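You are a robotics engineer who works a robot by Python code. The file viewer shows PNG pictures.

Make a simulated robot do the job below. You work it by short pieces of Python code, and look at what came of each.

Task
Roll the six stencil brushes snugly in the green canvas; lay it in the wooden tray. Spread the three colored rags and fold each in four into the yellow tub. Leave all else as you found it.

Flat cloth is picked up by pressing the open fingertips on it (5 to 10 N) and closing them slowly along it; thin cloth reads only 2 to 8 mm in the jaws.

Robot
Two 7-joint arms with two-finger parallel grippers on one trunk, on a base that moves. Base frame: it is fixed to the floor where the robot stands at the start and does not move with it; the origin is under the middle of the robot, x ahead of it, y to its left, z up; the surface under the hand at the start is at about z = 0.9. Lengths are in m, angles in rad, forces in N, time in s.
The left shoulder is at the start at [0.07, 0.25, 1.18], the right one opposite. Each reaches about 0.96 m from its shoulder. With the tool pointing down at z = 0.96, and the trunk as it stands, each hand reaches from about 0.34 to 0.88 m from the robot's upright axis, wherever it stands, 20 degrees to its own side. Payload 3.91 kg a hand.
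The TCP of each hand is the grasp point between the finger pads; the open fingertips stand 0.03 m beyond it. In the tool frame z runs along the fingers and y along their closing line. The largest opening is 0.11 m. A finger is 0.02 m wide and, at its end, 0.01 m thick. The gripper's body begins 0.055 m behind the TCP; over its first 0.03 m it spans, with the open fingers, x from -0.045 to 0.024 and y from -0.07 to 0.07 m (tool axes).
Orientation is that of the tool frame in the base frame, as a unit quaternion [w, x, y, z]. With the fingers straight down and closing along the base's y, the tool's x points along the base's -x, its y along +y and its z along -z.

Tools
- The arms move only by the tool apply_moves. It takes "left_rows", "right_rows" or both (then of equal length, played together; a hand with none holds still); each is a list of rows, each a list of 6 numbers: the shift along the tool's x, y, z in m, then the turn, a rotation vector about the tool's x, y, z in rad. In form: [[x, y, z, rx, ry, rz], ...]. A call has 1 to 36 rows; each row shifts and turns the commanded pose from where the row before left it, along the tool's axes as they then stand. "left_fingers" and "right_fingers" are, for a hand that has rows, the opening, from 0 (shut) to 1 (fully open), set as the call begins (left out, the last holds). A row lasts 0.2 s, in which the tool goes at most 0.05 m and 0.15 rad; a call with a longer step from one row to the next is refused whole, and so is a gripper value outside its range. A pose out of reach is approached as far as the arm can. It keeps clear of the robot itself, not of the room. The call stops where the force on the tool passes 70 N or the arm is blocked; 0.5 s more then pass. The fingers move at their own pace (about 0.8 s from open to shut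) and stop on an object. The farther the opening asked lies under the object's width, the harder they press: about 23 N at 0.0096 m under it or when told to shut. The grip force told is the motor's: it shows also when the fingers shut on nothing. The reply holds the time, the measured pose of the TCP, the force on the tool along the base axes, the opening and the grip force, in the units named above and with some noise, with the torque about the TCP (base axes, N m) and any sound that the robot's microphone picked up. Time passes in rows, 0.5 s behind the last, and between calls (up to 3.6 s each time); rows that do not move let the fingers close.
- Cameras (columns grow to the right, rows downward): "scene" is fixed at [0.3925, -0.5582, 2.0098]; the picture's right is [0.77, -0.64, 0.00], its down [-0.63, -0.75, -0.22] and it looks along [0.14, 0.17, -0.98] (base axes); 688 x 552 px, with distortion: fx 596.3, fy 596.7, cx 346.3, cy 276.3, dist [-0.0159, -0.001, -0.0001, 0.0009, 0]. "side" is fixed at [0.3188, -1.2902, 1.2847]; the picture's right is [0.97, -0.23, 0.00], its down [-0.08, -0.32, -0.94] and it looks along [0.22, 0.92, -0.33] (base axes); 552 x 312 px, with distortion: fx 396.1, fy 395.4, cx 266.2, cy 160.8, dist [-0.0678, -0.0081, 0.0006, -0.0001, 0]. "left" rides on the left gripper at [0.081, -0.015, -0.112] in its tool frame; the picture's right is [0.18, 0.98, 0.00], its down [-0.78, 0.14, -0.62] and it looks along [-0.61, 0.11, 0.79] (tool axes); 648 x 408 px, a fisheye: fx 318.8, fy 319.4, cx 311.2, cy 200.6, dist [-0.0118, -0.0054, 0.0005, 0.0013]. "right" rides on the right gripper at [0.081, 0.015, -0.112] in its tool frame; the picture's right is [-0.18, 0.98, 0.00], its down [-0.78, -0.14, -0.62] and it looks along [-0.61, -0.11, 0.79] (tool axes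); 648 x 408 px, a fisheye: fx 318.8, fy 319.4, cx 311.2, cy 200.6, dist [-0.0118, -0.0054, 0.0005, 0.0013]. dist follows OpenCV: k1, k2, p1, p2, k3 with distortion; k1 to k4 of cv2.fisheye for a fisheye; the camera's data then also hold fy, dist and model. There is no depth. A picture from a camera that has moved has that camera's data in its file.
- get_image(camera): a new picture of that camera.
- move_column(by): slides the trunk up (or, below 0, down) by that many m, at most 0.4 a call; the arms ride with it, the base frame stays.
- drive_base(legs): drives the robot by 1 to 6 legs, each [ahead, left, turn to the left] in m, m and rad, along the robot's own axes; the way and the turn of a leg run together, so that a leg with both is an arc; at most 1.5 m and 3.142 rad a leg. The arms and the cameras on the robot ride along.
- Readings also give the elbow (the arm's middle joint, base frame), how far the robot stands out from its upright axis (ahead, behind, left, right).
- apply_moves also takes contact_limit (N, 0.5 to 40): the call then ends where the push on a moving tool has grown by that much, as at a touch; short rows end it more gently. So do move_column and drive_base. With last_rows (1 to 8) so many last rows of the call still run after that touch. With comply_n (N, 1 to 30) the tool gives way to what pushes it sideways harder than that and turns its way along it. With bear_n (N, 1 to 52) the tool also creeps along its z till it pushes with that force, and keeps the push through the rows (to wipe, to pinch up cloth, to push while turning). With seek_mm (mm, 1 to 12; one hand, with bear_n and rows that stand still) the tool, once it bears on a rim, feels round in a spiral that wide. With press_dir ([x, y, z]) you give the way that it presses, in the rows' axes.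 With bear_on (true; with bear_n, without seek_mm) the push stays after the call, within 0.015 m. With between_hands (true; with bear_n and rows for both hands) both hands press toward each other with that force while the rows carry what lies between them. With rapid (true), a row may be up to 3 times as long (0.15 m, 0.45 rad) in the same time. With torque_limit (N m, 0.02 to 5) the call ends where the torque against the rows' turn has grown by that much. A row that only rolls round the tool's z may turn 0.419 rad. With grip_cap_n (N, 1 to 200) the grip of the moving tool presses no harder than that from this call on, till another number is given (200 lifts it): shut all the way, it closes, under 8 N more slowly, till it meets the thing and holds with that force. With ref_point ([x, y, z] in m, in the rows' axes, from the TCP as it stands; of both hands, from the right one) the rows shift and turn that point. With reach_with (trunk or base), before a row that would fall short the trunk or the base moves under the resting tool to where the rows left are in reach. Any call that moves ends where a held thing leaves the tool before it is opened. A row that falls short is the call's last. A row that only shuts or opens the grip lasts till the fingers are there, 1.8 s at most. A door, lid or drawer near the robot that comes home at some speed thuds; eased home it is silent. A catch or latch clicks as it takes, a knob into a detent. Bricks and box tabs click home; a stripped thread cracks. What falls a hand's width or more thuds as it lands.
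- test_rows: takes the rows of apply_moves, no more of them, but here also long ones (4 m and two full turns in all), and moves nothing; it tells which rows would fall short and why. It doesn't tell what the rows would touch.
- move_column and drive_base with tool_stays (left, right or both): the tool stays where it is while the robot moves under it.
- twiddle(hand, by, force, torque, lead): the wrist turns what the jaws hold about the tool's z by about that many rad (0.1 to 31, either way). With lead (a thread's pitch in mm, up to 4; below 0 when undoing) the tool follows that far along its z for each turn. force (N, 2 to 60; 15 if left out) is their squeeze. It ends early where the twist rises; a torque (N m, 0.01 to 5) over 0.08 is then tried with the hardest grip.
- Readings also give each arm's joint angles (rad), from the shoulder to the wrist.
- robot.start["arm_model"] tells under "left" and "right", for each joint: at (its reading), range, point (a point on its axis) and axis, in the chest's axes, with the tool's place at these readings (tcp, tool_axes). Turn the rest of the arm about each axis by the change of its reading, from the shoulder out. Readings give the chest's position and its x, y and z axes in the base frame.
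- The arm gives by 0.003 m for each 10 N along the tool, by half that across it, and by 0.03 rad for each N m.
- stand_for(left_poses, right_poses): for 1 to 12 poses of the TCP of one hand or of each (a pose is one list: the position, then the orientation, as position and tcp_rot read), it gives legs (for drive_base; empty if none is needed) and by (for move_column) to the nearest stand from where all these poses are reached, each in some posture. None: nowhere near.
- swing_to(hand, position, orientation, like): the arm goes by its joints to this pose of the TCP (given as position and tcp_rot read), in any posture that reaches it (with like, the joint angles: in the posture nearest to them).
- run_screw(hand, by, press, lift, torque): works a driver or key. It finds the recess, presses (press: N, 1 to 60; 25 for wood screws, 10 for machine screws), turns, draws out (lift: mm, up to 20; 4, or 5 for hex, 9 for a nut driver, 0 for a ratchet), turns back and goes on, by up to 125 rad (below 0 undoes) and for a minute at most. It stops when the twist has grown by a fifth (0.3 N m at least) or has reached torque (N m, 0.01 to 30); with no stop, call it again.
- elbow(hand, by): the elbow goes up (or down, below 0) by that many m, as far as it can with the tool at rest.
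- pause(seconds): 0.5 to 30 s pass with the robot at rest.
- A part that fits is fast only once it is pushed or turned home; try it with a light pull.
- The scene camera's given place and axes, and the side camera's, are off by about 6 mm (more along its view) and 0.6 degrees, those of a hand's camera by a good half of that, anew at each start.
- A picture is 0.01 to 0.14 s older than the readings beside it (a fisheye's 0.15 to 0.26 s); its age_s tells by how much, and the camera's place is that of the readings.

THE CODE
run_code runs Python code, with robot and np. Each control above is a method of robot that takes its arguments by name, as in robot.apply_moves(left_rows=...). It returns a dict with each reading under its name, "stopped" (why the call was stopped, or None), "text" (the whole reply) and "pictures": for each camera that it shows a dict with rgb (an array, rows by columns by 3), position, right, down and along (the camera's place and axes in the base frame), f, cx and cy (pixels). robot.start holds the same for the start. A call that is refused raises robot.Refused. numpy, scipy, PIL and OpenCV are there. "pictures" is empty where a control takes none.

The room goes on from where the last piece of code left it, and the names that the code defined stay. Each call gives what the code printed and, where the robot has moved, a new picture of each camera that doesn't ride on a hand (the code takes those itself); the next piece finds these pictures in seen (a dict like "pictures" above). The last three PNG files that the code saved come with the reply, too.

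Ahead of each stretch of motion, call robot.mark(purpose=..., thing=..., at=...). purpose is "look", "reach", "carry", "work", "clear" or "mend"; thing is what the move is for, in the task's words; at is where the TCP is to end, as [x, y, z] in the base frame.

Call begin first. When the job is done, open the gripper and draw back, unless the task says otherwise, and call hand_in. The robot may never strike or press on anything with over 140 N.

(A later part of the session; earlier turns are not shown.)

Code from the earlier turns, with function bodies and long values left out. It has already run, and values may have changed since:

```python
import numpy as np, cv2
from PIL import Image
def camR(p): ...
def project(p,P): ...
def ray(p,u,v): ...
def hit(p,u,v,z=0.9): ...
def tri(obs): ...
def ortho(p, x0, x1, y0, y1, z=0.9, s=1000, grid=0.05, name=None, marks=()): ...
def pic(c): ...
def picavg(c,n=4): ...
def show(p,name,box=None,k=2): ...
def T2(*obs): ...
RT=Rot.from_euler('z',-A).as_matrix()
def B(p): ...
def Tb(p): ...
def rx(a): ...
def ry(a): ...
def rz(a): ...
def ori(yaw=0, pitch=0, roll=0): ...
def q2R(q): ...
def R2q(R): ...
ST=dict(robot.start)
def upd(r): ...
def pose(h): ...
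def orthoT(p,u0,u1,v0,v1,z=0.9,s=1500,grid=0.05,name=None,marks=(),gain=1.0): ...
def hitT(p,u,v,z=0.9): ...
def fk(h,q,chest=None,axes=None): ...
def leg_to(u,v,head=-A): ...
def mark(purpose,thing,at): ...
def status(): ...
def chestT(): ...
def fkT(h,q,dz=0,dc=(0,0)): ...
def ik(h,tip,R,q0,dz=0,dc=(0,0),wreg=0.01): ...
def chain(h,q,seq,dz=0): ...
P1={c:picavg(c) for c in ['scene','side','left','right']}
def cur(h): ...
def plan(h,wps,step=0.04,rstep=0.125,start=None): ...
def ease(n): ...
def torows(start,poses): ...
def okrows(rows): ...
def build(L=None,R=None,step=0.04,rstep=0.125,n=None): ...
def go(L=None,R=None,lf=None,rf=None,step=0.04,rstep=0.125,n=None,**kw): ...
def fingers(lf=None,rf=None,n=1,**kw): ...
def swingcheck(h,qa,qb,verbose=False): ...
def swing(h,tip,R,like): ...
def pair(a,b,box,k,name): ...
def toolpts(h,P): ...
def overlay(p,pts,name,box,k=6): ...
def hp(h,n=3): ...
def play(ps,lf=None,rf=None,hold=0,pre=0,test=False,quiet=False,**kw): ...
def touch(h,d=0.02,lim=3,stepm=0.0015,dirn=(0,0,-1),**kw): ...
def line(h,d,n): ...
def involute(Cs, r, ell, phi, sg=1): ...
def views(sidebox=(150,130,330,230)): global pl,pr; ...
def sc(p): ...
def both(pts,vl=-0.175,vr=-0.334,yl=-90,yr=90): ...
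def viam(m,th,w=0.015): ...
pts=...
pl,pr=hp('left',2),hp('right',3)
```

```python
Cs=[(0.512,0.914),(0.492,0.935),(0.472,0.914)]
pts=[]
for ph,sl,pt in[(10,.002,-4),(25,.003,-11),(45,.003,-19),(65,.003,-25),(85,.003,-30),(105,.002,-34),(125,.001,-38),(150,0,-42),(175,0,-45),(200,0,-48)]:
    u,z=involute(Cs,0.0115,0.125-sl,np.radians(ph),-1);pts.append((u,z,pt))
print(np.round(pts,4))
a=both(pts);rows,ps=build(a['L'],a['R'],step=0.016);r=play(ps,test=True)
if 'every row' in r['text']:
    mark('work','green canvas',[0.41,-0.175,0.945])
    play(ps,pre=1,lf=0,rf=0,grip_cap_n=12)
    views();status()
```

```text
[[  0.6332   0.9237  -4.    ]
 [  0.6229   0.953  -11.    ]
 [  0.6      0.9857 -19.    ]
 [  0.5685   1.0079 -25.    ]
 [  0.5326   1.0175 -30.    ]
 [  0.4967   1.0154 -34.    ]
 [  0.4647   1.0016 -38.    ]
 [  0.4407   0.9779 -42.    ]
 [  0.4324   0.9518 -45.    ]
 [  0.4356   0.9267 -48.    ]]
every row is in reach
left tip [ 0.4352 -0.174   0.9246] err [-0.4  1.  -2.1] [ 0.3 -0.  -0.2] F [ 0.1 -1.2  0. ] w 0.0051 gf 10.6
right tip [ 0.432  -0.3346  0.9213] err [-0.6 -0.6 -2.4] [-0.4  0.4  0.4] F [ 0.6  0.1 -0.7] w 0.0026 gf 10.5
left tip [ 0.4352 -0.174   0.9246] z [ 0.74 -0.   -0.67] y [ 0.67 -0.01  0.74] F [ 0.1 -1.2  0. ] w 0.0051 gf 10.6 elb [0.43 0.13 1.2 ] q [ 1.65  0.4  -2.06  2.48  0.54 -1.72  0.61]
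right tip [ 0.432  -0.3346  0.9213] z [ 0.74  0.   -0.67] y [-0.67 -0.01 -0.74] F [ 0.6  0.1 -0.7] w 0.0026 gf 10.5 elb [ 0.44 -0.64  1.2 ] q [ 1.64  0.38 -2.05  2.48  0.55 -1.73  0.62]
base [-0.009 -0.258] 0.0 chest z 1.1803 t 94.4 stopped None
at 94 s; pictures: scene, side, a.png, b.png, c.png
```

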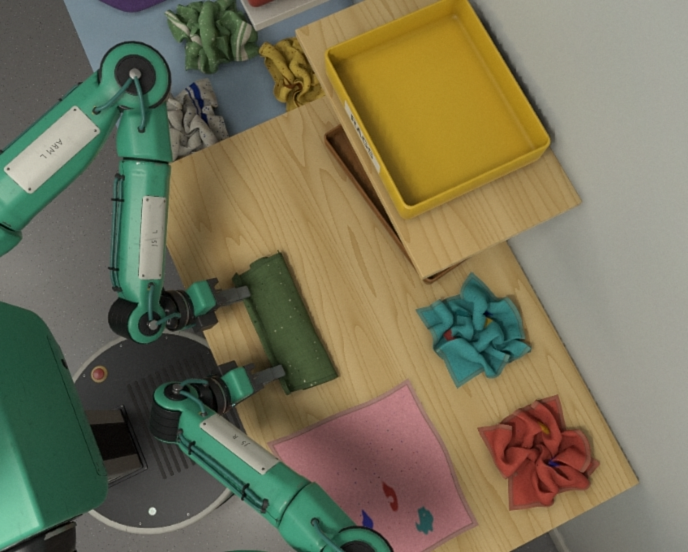

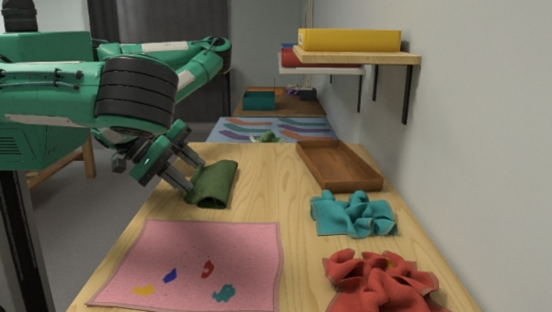

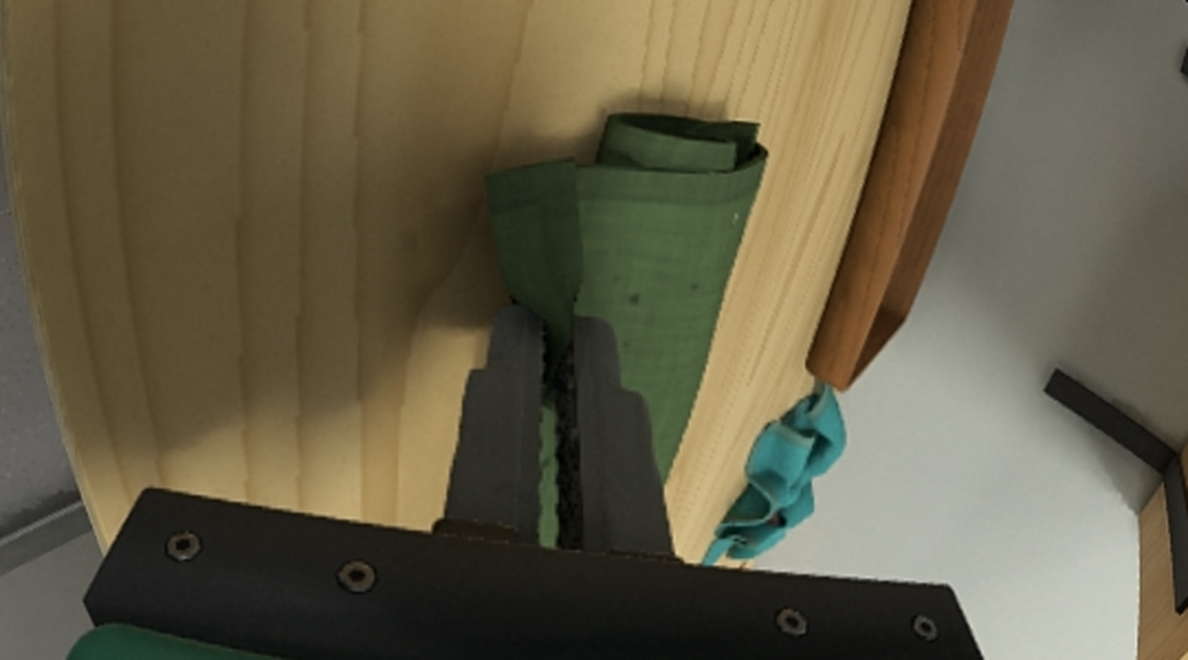

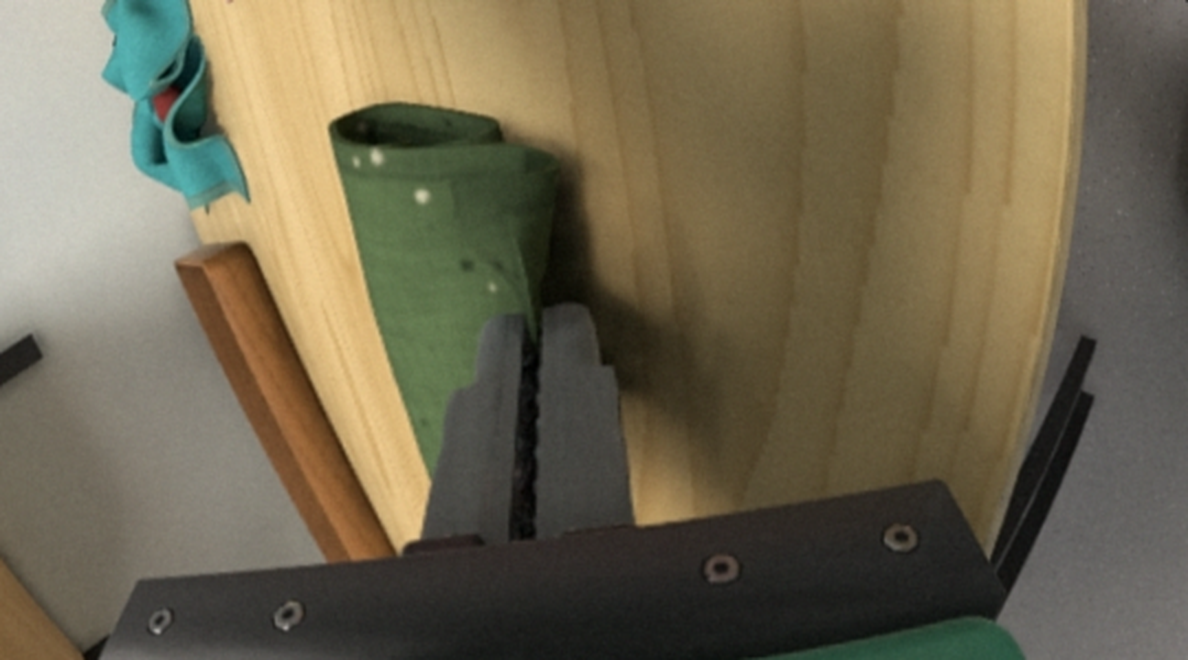

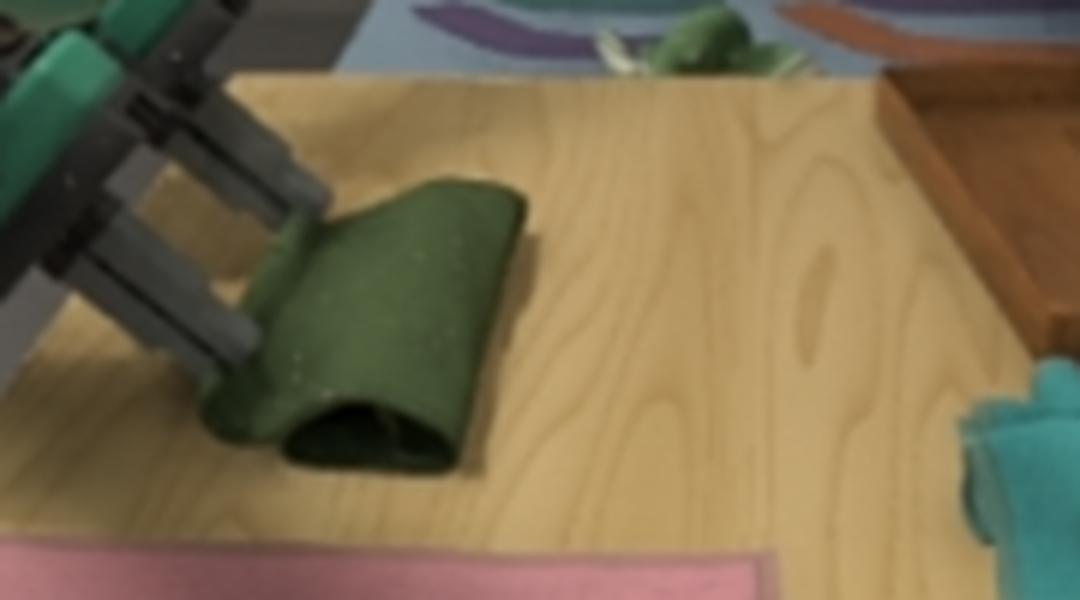

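```python
S2=picavg('scene',8)
orthoT(sc(S2),0.38,0.58,-0.42,-0.08,z=0.918,s=4000,grid=0.01,name='a.png',gain=1.6)
D2=picavg('side',8)
def endview(p,v,u0,u1,z0,z1,s=6000,name='b.png',gain=1.8,grid=0.01):
    Wd=int((u1-u0)*s);H=int((z1-z0)*s)
    U,Z=np.meshgrid(u0+(np.arange(Wd)+.5)/s,z1-(np.arange(H)+.5)/s)
    P=np.stack([U.ravel(),np.full(U.size,v),Z.ravel()],1)@RT.T
    uv=project(p,P).astype(np.float32).reshape(H,Wd,2)
    im=cv2.remap(np.clip(p['rgb']*float(gain),0,255).astype(np.uint8),uv[...,0],uv[...,1],cv2.INTER_CUBIC);ov=im.copy()
    for x in np.arange(np.ceil(u0/grid),u1/grid)*grid:
        c=int((x-u0)*s);cv2.line(ov,(c,0),(c,H),(255,255,255),1)
    for z in np.arange(np.ceil(z0/grid),z1/grid)*grid:
        r=int((z1-z)*s);cv2.line(ov,(0,r),(Wd,r),(255,255,255),1)
    im=cv2.addWeighted(ov,.3,im,.7,0)
    for x in np.arange(np.ceil(u0/grid),u1/grid)*grid: cv2.putText(im,f'{x:.2f}',(int((x-u0)*s)-18,12),0,.42,(0,0,255),1,cv2.LINE_AA)
    for z in np.arange(np.ceil(z0/grid),z1/grid)*grid: cv2.putText(im,f'{z:.2f}',(2,int((z1-z)*s)-2),0,.42,(0,0,255),1,cv2.LINE_AA)
    Image.fromarray(im).save(name)
endview(D2,-0.38,0.40,0.56,0.885,0.98)
```

```text
at 94 s; pictures: a.png, b.png
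```

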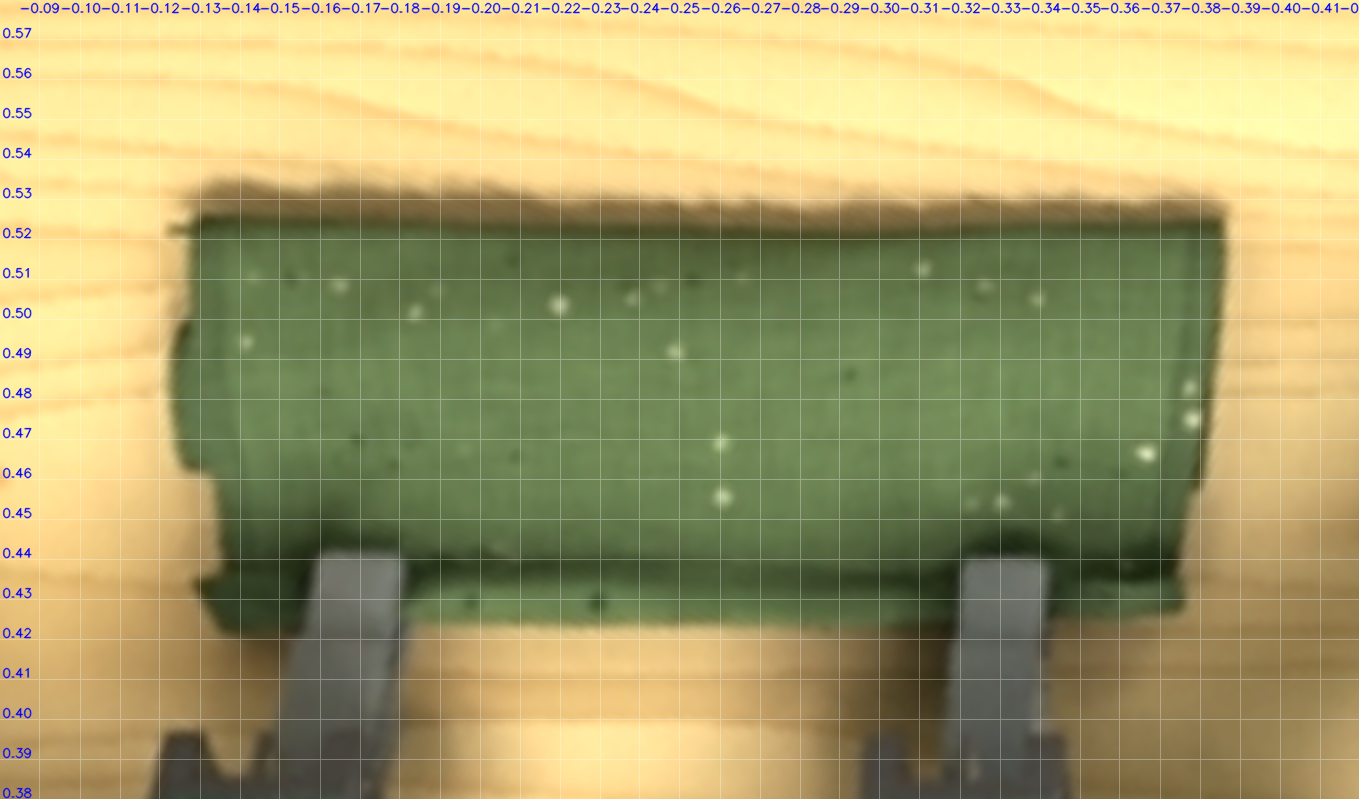

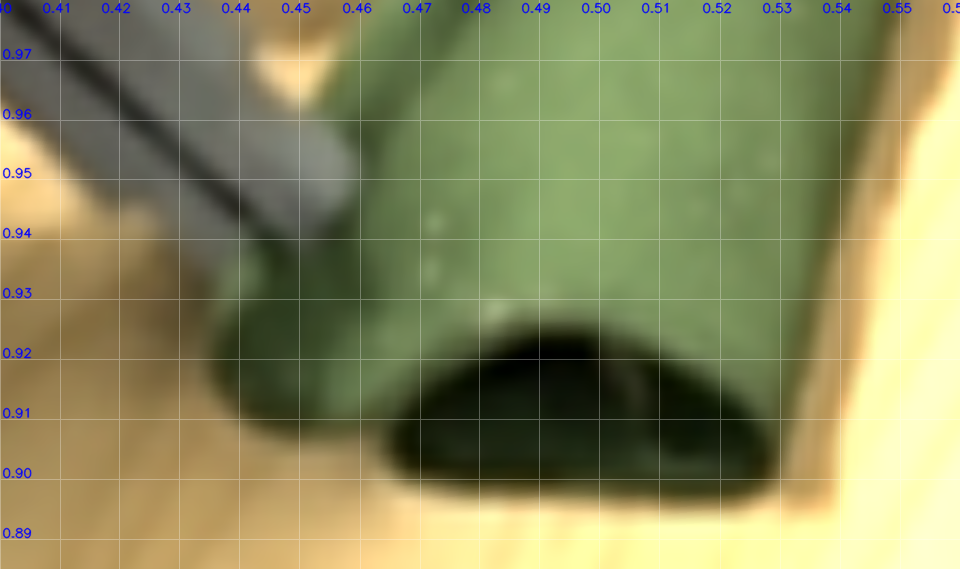

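```python
mark('work','green canvas',[0.41,-0.175,0.94])
go(**both([(0.431,0.919,-45),(0.429,0.9135,-42)]),step=0.006)
D2=picavg('side',6);endview(D2,-0.38,0.40,0.56,0.885,0.98,name='d.png')
mark('clear','green canvas',[0.39,-0.175,0.97])
a=both([(0.424,0.922,-42),(0.41,0.95,-36)])
go(**a,step=0.012,lf=0.018,rf=0.018,pre=1,grip_cap_n=200)
S2=picavg('scene',8)
orthoT(sc(S2),0.38,0.58,-0.42,-0.08,z=0.915,s=4000,grid=0.01,name='a.png',gain=1.6)
D2=picavg('side',8);endview(D2,-0.38,0.40,0.56,0.885,0.98)
pl=hp('left',1);show(pl,'c.png',(60,0,600,300),2.2)
```

```text
left tip [ 0.4293 -0.1752  0.913 ] err [ 0.3 -0.2 -0.5] [-0.3  0.2  0.2] F [ 0.  -0.5  0. ] w 0.0051 gf 11.1
right tip [ 0.4262 -0.3344  0.9105] err [ 0.2 -0.4 -0. ] [ 0.3 -0.4 -0.3] F [ 0.8 -0.6 -0.5] w 0.0026 gf 11.2
left tip [ 0.4096 -0.1748  0.9502] err [-0.4  0.2  0.2] [ 0.1 -0.   0.1] F [ 0.1  0.  -0.1] w 0.0182 gf 0.1
right tip [ 0.4067 -0.3333  0.9469] err [-0.3  0.7 -0.1] [-0.1 -0.1 -0.1] F [-0.  -1.  -0.8] w 0.0176 gf 0.1
at 98 s; pictures: scene, side, a.png, b.png, c.png
```

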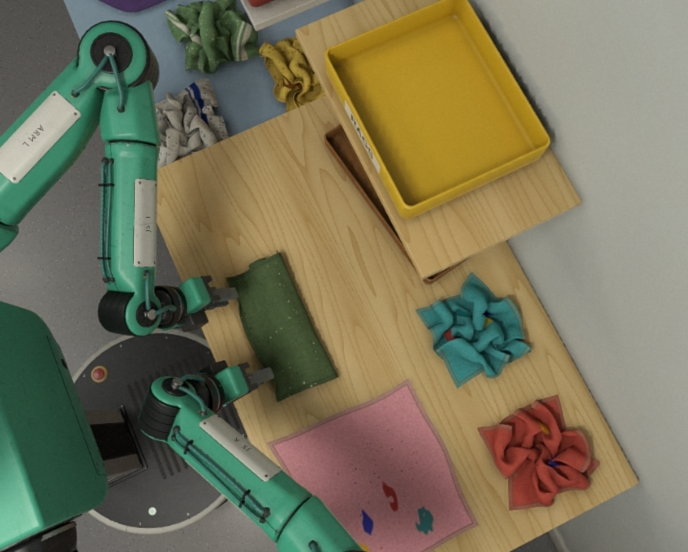

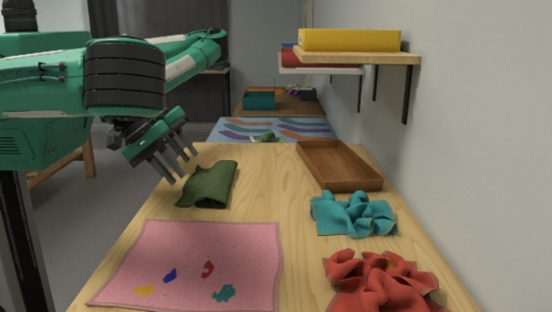

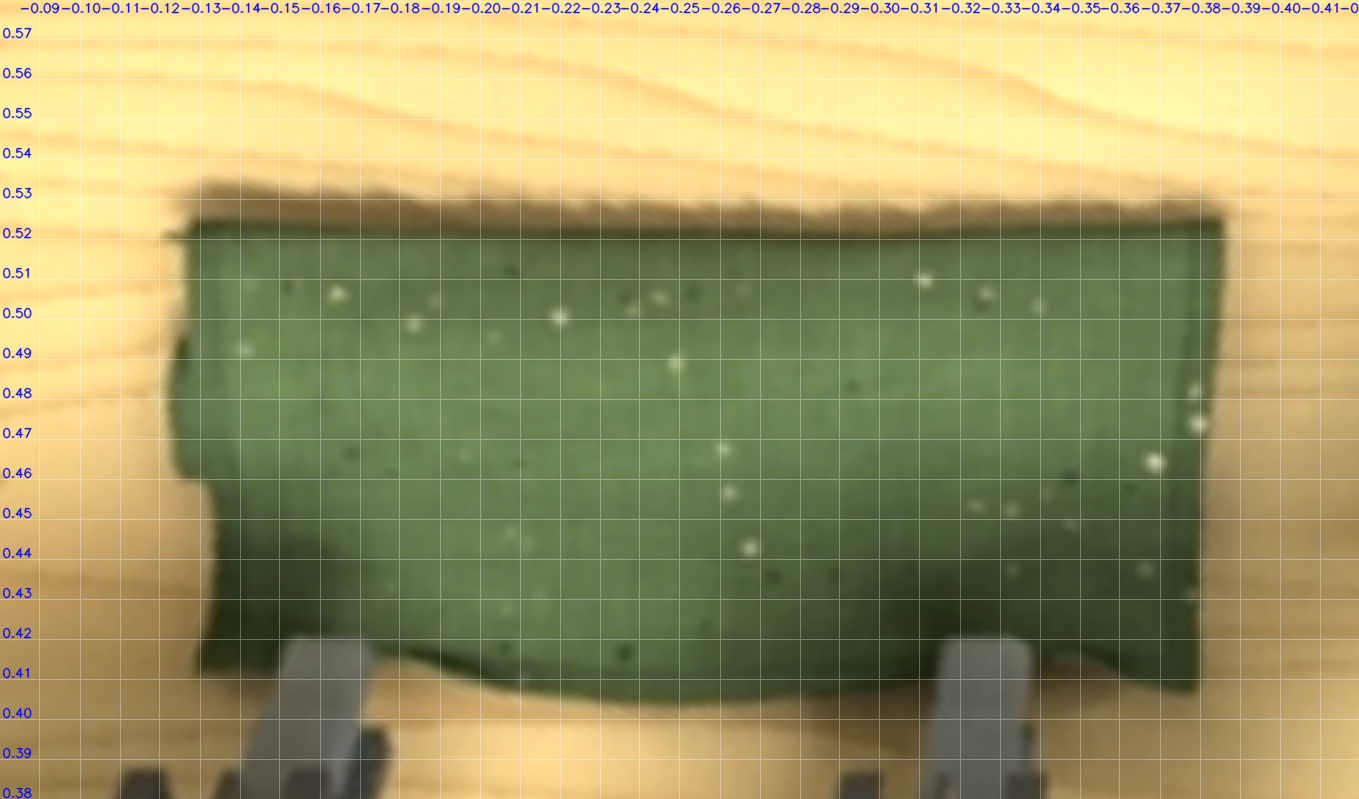

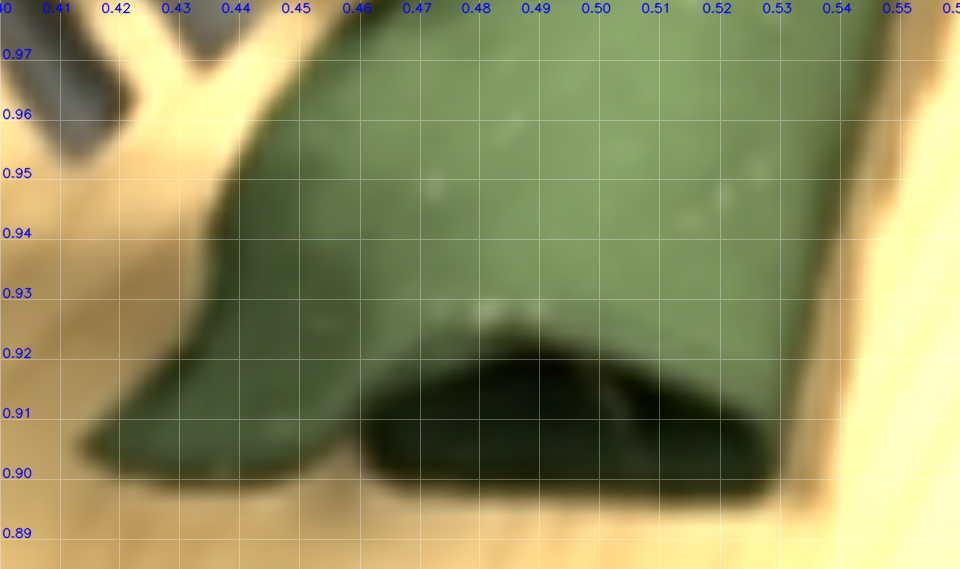

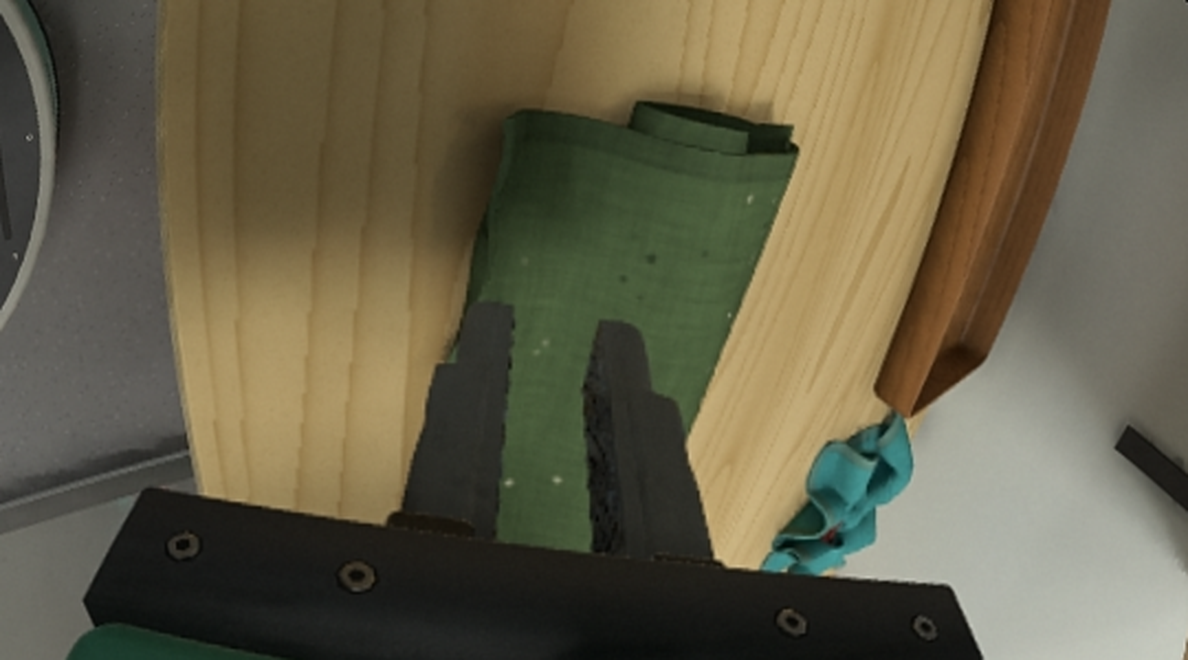

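```python
def hitv(p,x,y,v):
    o=Tb(p['position']);d=Tb(ray(p,x,y));return o+d*(v-o[1])/d[1]
print('drum top if right',hitv(D2,282,73,-0.334).round(3),'if left',hitv(D2,282,73,-0.175).round(3))
print('shelf under',hitv(D2,301,63,-0.329).round(3),'shelf top',hitv(D2,302,55,-0.329).round(3),'table',hitv(D2,288,209,-0.381).round(3))
orthoT(P1['left'],0.66,0.95,-0.36,0.12,z=0.937,s=2800,grid=0.02,name='a.png',gain=1.4)
orthoT(sc(S2),0.66,0.80,-0.36,0.12,z=0.937,s=2800,grid=0.02,name='b.png',gain=1.4)
seq=[('grasp',[.49,-.255,.906],ori(-90)),('lift',[.52,-.23,.975],ori(-90,-20)),('mid',[.70,-.15,.978],rz(8)@ori(-90,-42)),('far',[.84,-.115,.972],rz(8)@ori(-90,-45)),('down',[.805,-.12,.924],rz(8)@ori(-90,-25))]
q=np.array(ST['left_joint angles'])
for n,p,R in seq:
    q,e,er=ik('left',np.array(p),R,q);pts_=fkT('left',q)[2];print(n,q.round(2),round(e,3),'elb',pts_[3].round(3),'wr',pts_[5].round(3))
```

```text
drum top if right [ 0.651 -0.334  1.187] if left [ 0.654 -0.175  1.168]
shelf under [ 0.69  -0.329  1.207] shelf top [ 0.692 -0.329  1.223] table [ 0.667 -0.381  0.897]
grasp [ 1.5   0.34 -1.64  1.83  1.49 -1.5  -0.08] 0.0 elb [0.44  0.111 1.153] wr [ 0.49  -0.255  1.126]
lift [ 1.63  0.42 -1.63  2.01  1.26 -1.53  0.03] 0.0 elb [0.43  0.14  1.201] wr [ 0.445 -0.23   1.182]
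mid [ 1.63  0.5  -1.75  1.75  0.85 -1.33 -0.04] 0.0 elb [0.417 0.169 1.197] wr [ 0.554 -0.171  1.142]
far [ 1.59  0.39 -1.74  1.27  0.88 -1.07 -0.31] 0.0 elb [0.434 0.13  1.182] wr [ 0.686 -0.137  1.128]
down [ 1.53  0.35 -1.66  1.14  1.21 -1.22 -0.56] 0.0 elb [0.439 0.114 1.162] wr [ 0.713 -0.133  1.123]
at 98 s; pictures: a.png, b.png
```

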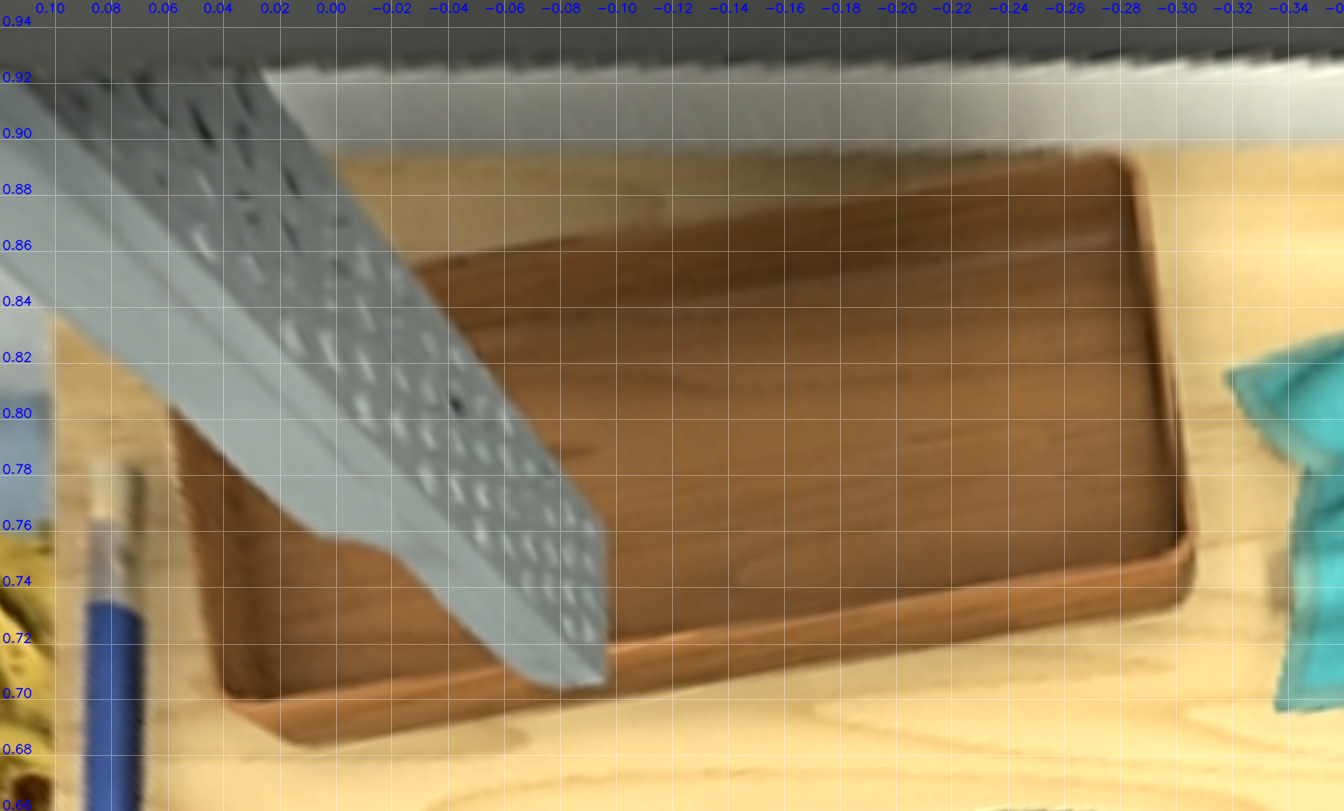

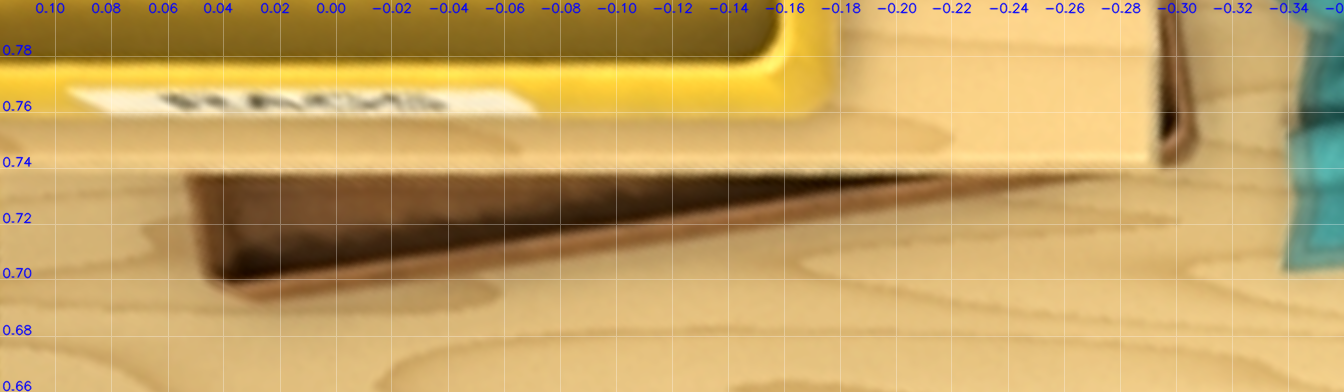

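```python
mark('reach','canvas roll',[0.49,-0.255,0.96])
go(L=[([0.44,-0.205,0.98],ori(-90,-20)),([0.485,-0.252,0.965],ori(-90,-2)),([0.4895,-0.255,0.935],ori(-90))],R=[([0.42,-0.41,0.985],ori(90,-18)),([0.45,-0.47,0.985],ori(90,0))],lf=0.086,step=0.03)
pl=hp('left',1);show(pl,'a.png',(60,0,600,300),2.2)
D2=picavg('side',6);show(D2,'b.png',(150,130,330,230),6)
orthoT(pl,0.38,0.58,-0.36,-0.14,z=0.912,s=4000,grid=0.01,name='c.png',gain=1.6)
```

```text
left tip [ 0.4893 -0.2561  0.9349] err [-0.2 -1.1 -0.1] [ 0.1  0.1 -0.2] F [ 0.3 -0.   0. ] w 0.0864 gf 0.0
right tip [ 0.4501 -0.4715  0.9852] err [ 0.1 -1.5  0.2] [0.  0.4 0.1] F [-0.3  0.2 -0.2] w 0.0176 gf 0.0
at 100 s; pictures: scene, side, a.png, b.png, c.png
```

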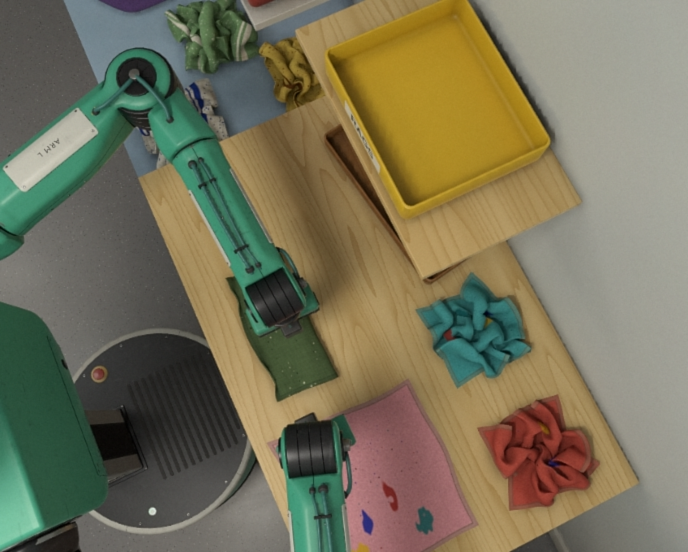

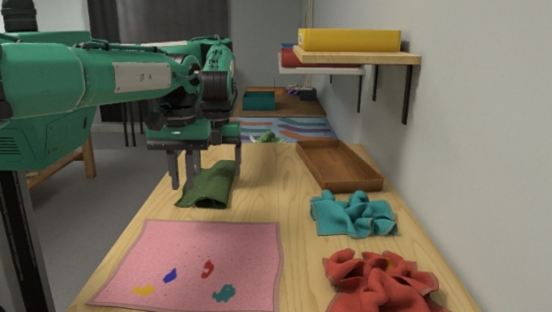

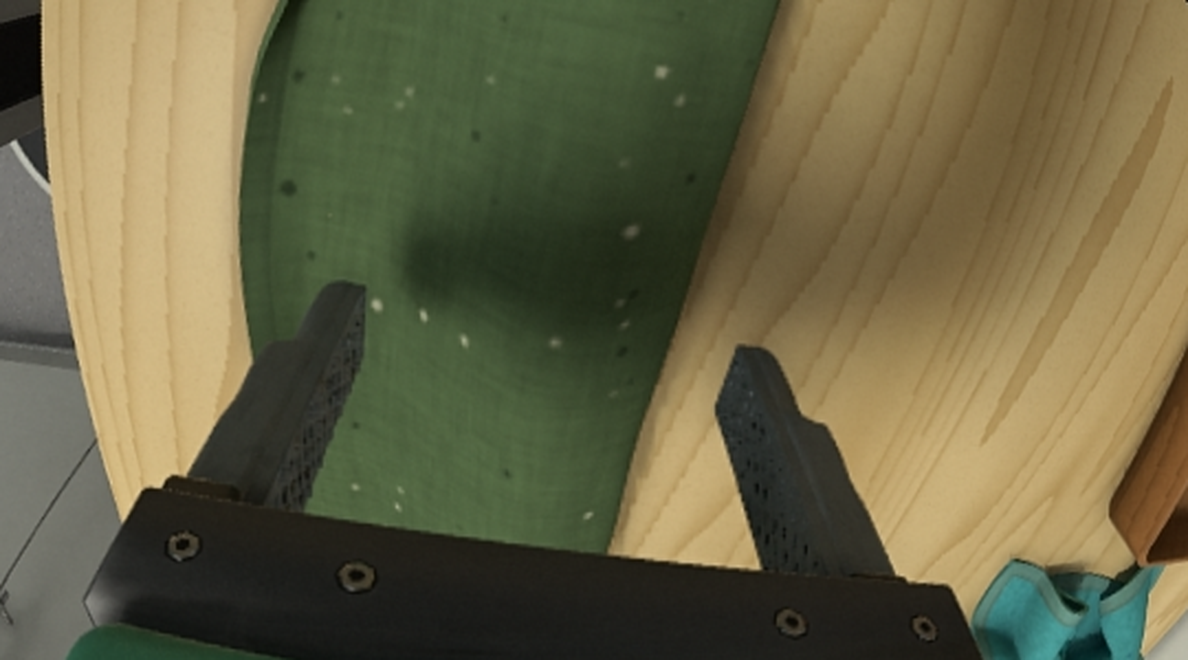

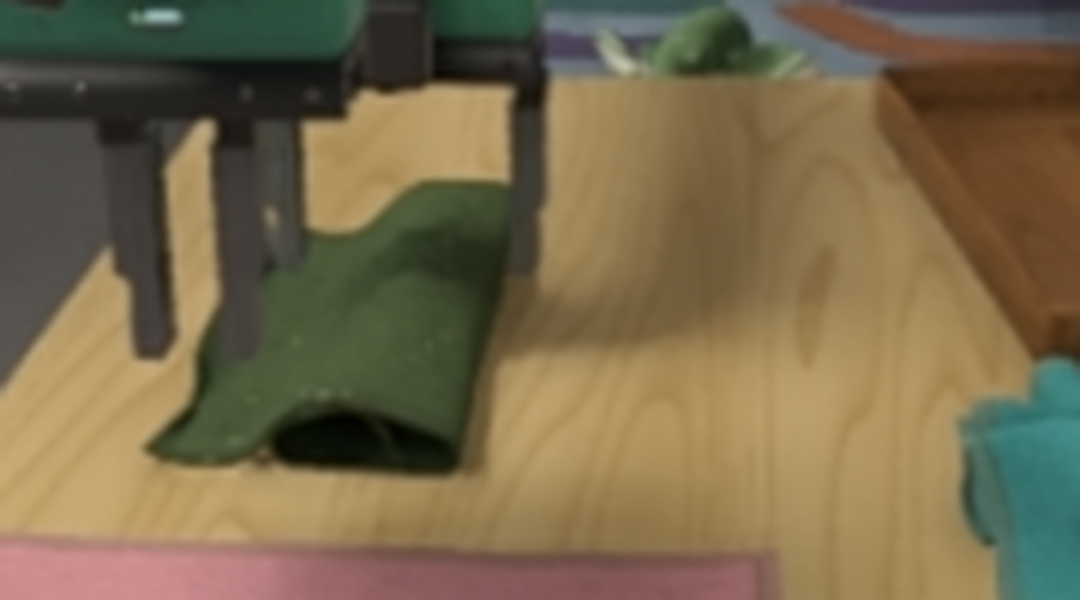

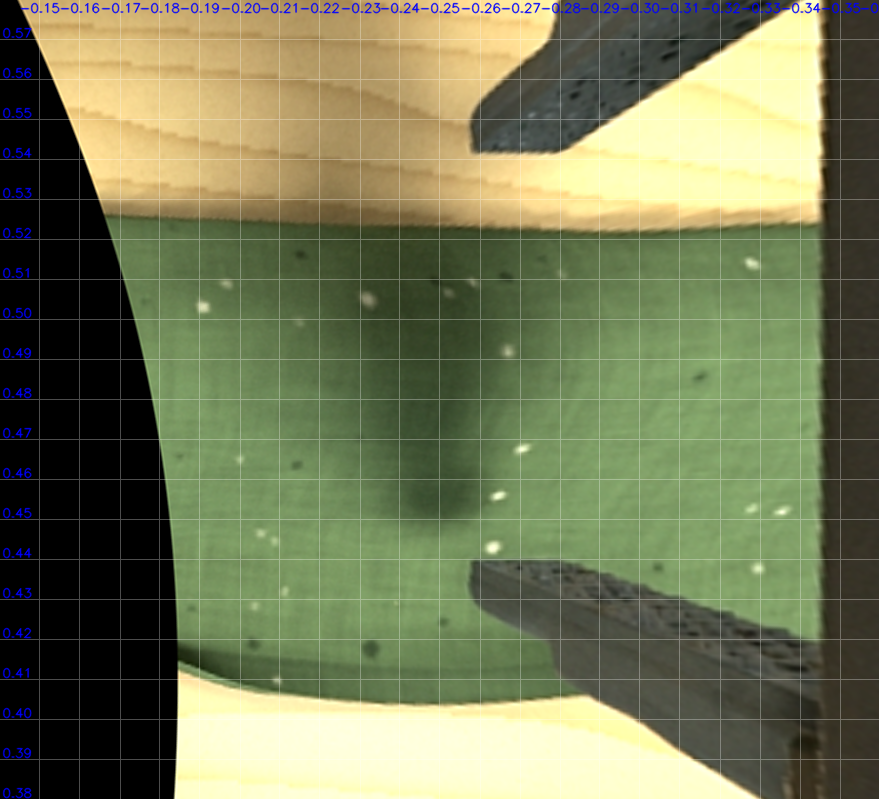

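```python
mark('reach','canvas roll',[0.492,-0.255,0.937])
go(L=[([0.4915,-0.255,0.9065],ori(-90))],step=0.01)
fingers(lf=0,n=3,grip_cap_n=15)
pl=hp('left',1);show(pl,'a.png',(60,0,600,300),2.2)
D2=picavg('side',6);show(D2,'b.png',(150,130,330,230),6)
S2=picavg('scene',6);orthoT(sc(S2),0.38,0.58,-0.42,-0.08,z=0.915,s=4000,grid=0.01,name='c.png',gain=1.6)
```

```text
left tip [ 0.4916 -0.2553  0.9062] err [ 0.1 -0.3 -0.3] [ 0.2  0.  -0.2] F [ 0.2 -0.3  0.2] w 0.0864 gf 0.1
left tip [ 0.4918 -0.2552  0.9071] err [0.2 0.  0.9] [ 0.  -0.2  0.3] F [ 0.4 -0.6  0.2] w 0.051 gf 13.6
at 103 s; pictures: scene, side, a.png, b.png, c.png
```

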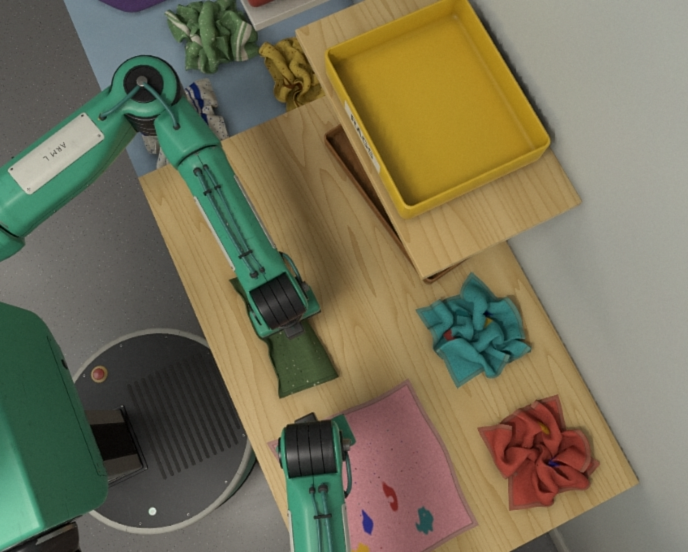

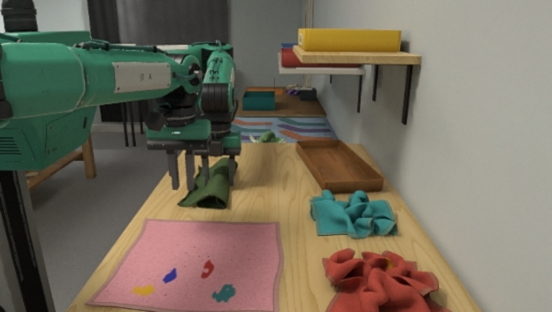

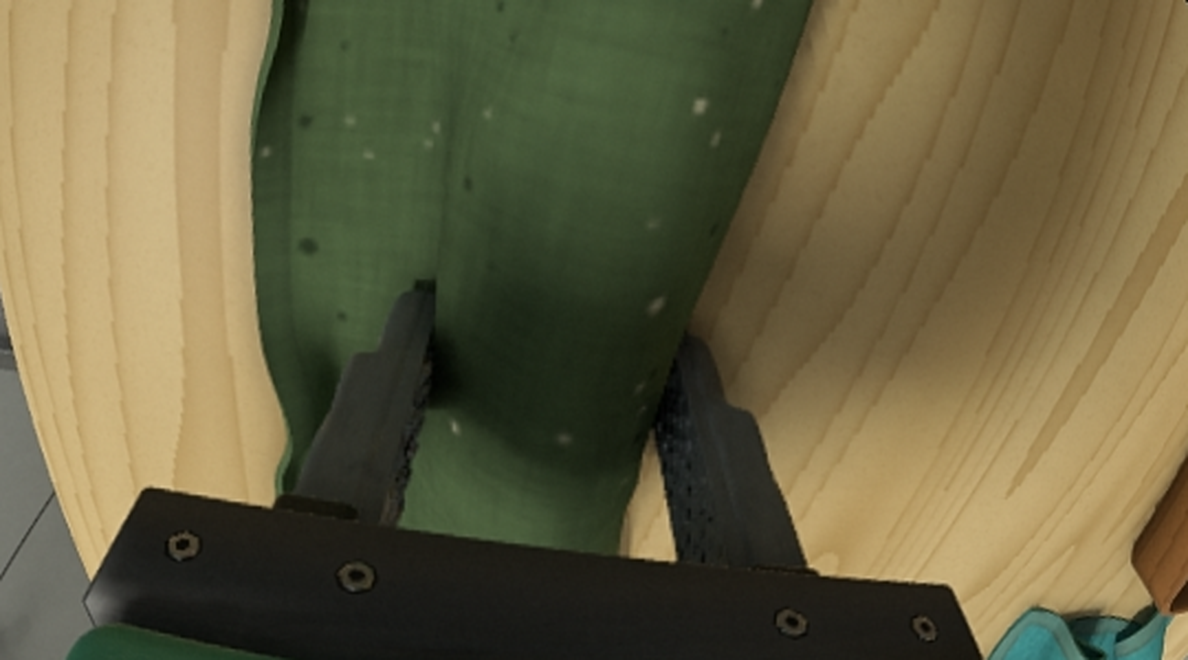

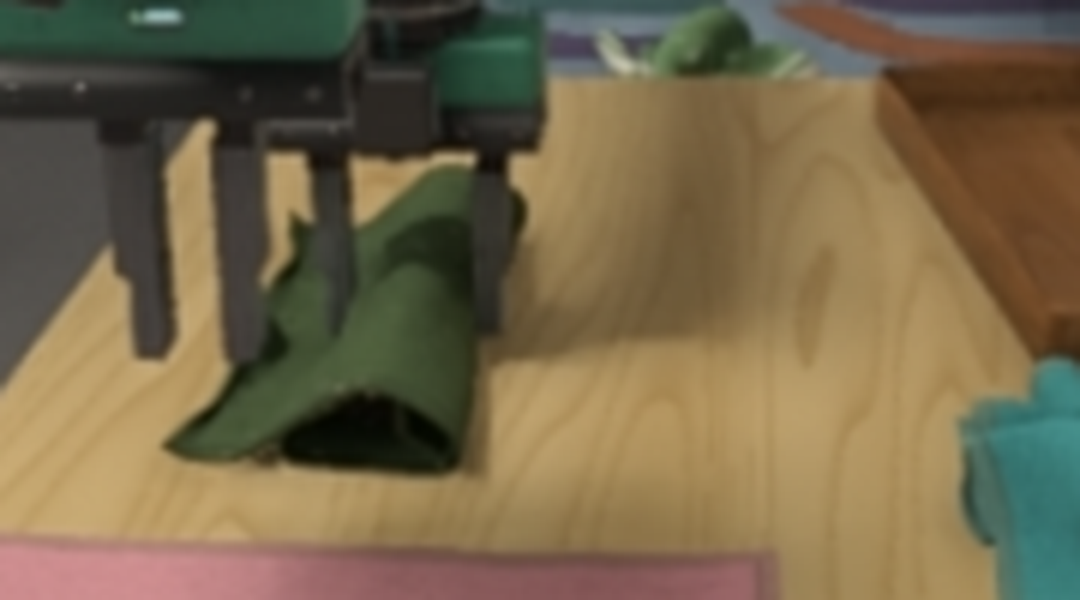

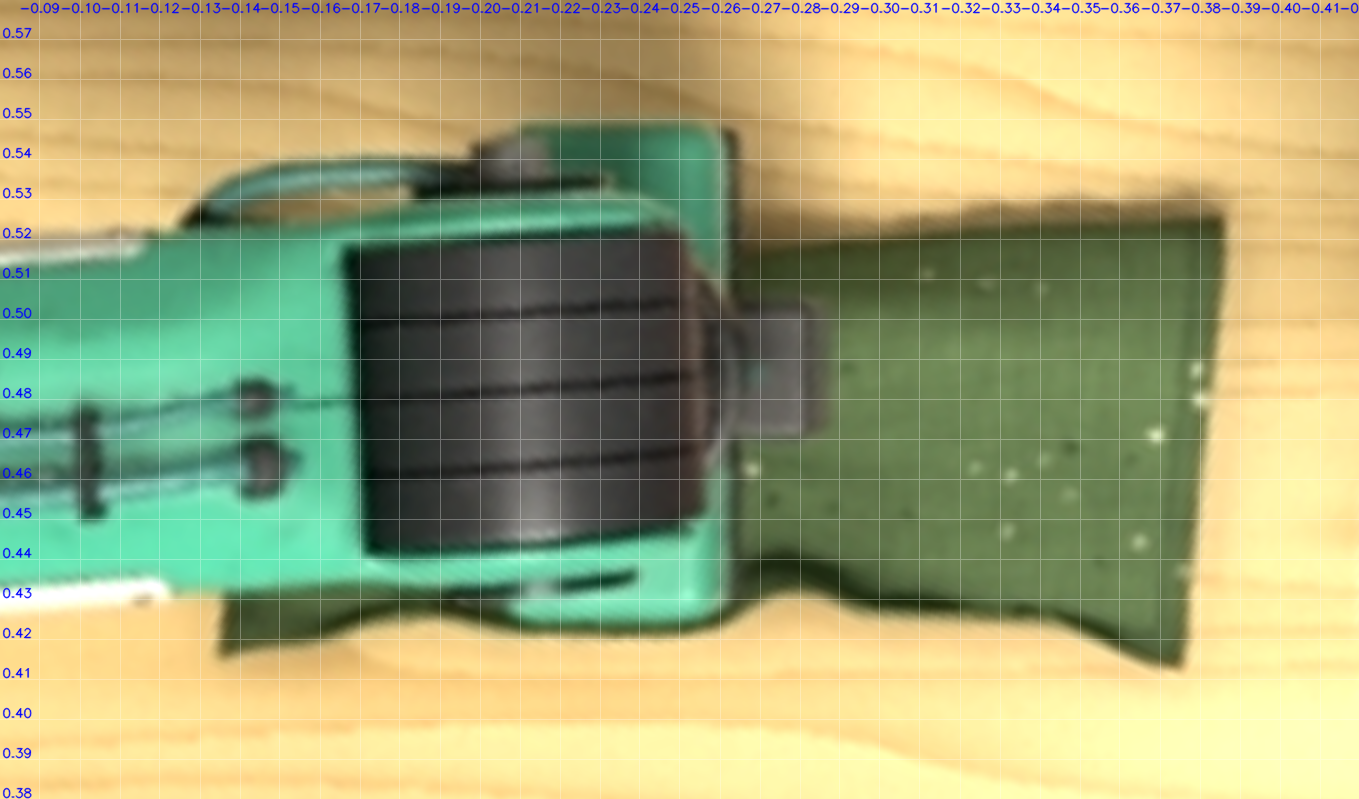

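```python
mark('carry','canvas roll',[0.58,-0.19,1.0])
go(L=[([0.493,-0.254,0.935],ori(-90,-5)),([0.53,-0.23,0.972],rz(3)@ori(-90,-25)),([0.60,-0.185,0.978],rz(7)@ori(-90,-42))],step=0.018,rstep=0.09)
pl=hp('left',1);show(pl,'a.png',(60,0,600,300),2.2)
D2=picavg('side',6);show(D2,'b.png',(180,110,340,220),7)
S2=picavg('scene',6);orthoT(sc(S2),0.48,0.72,-0.36,-0.02,z=0.985,s=4000,grid=0.01,name='c.png',gain=1.6)
```

```text
left tip [ 0.5081 -0.2439  0.9594] err [-91.9 -58.9 -18.6] [-1.8 26.3 -5.3] F [-0.2 -0.3 -0.3] w 0.0226 gf 0.1
STOP: stopped in row 5 (left hand): the held thing left the tool; the commanded pose is now the measured one ['stopped in row 5 (left hand): the held thing left the tool; the commanded pose is now the measured one']
at 105 s; pictures: scene, side, a.png, b.png, c.png
```

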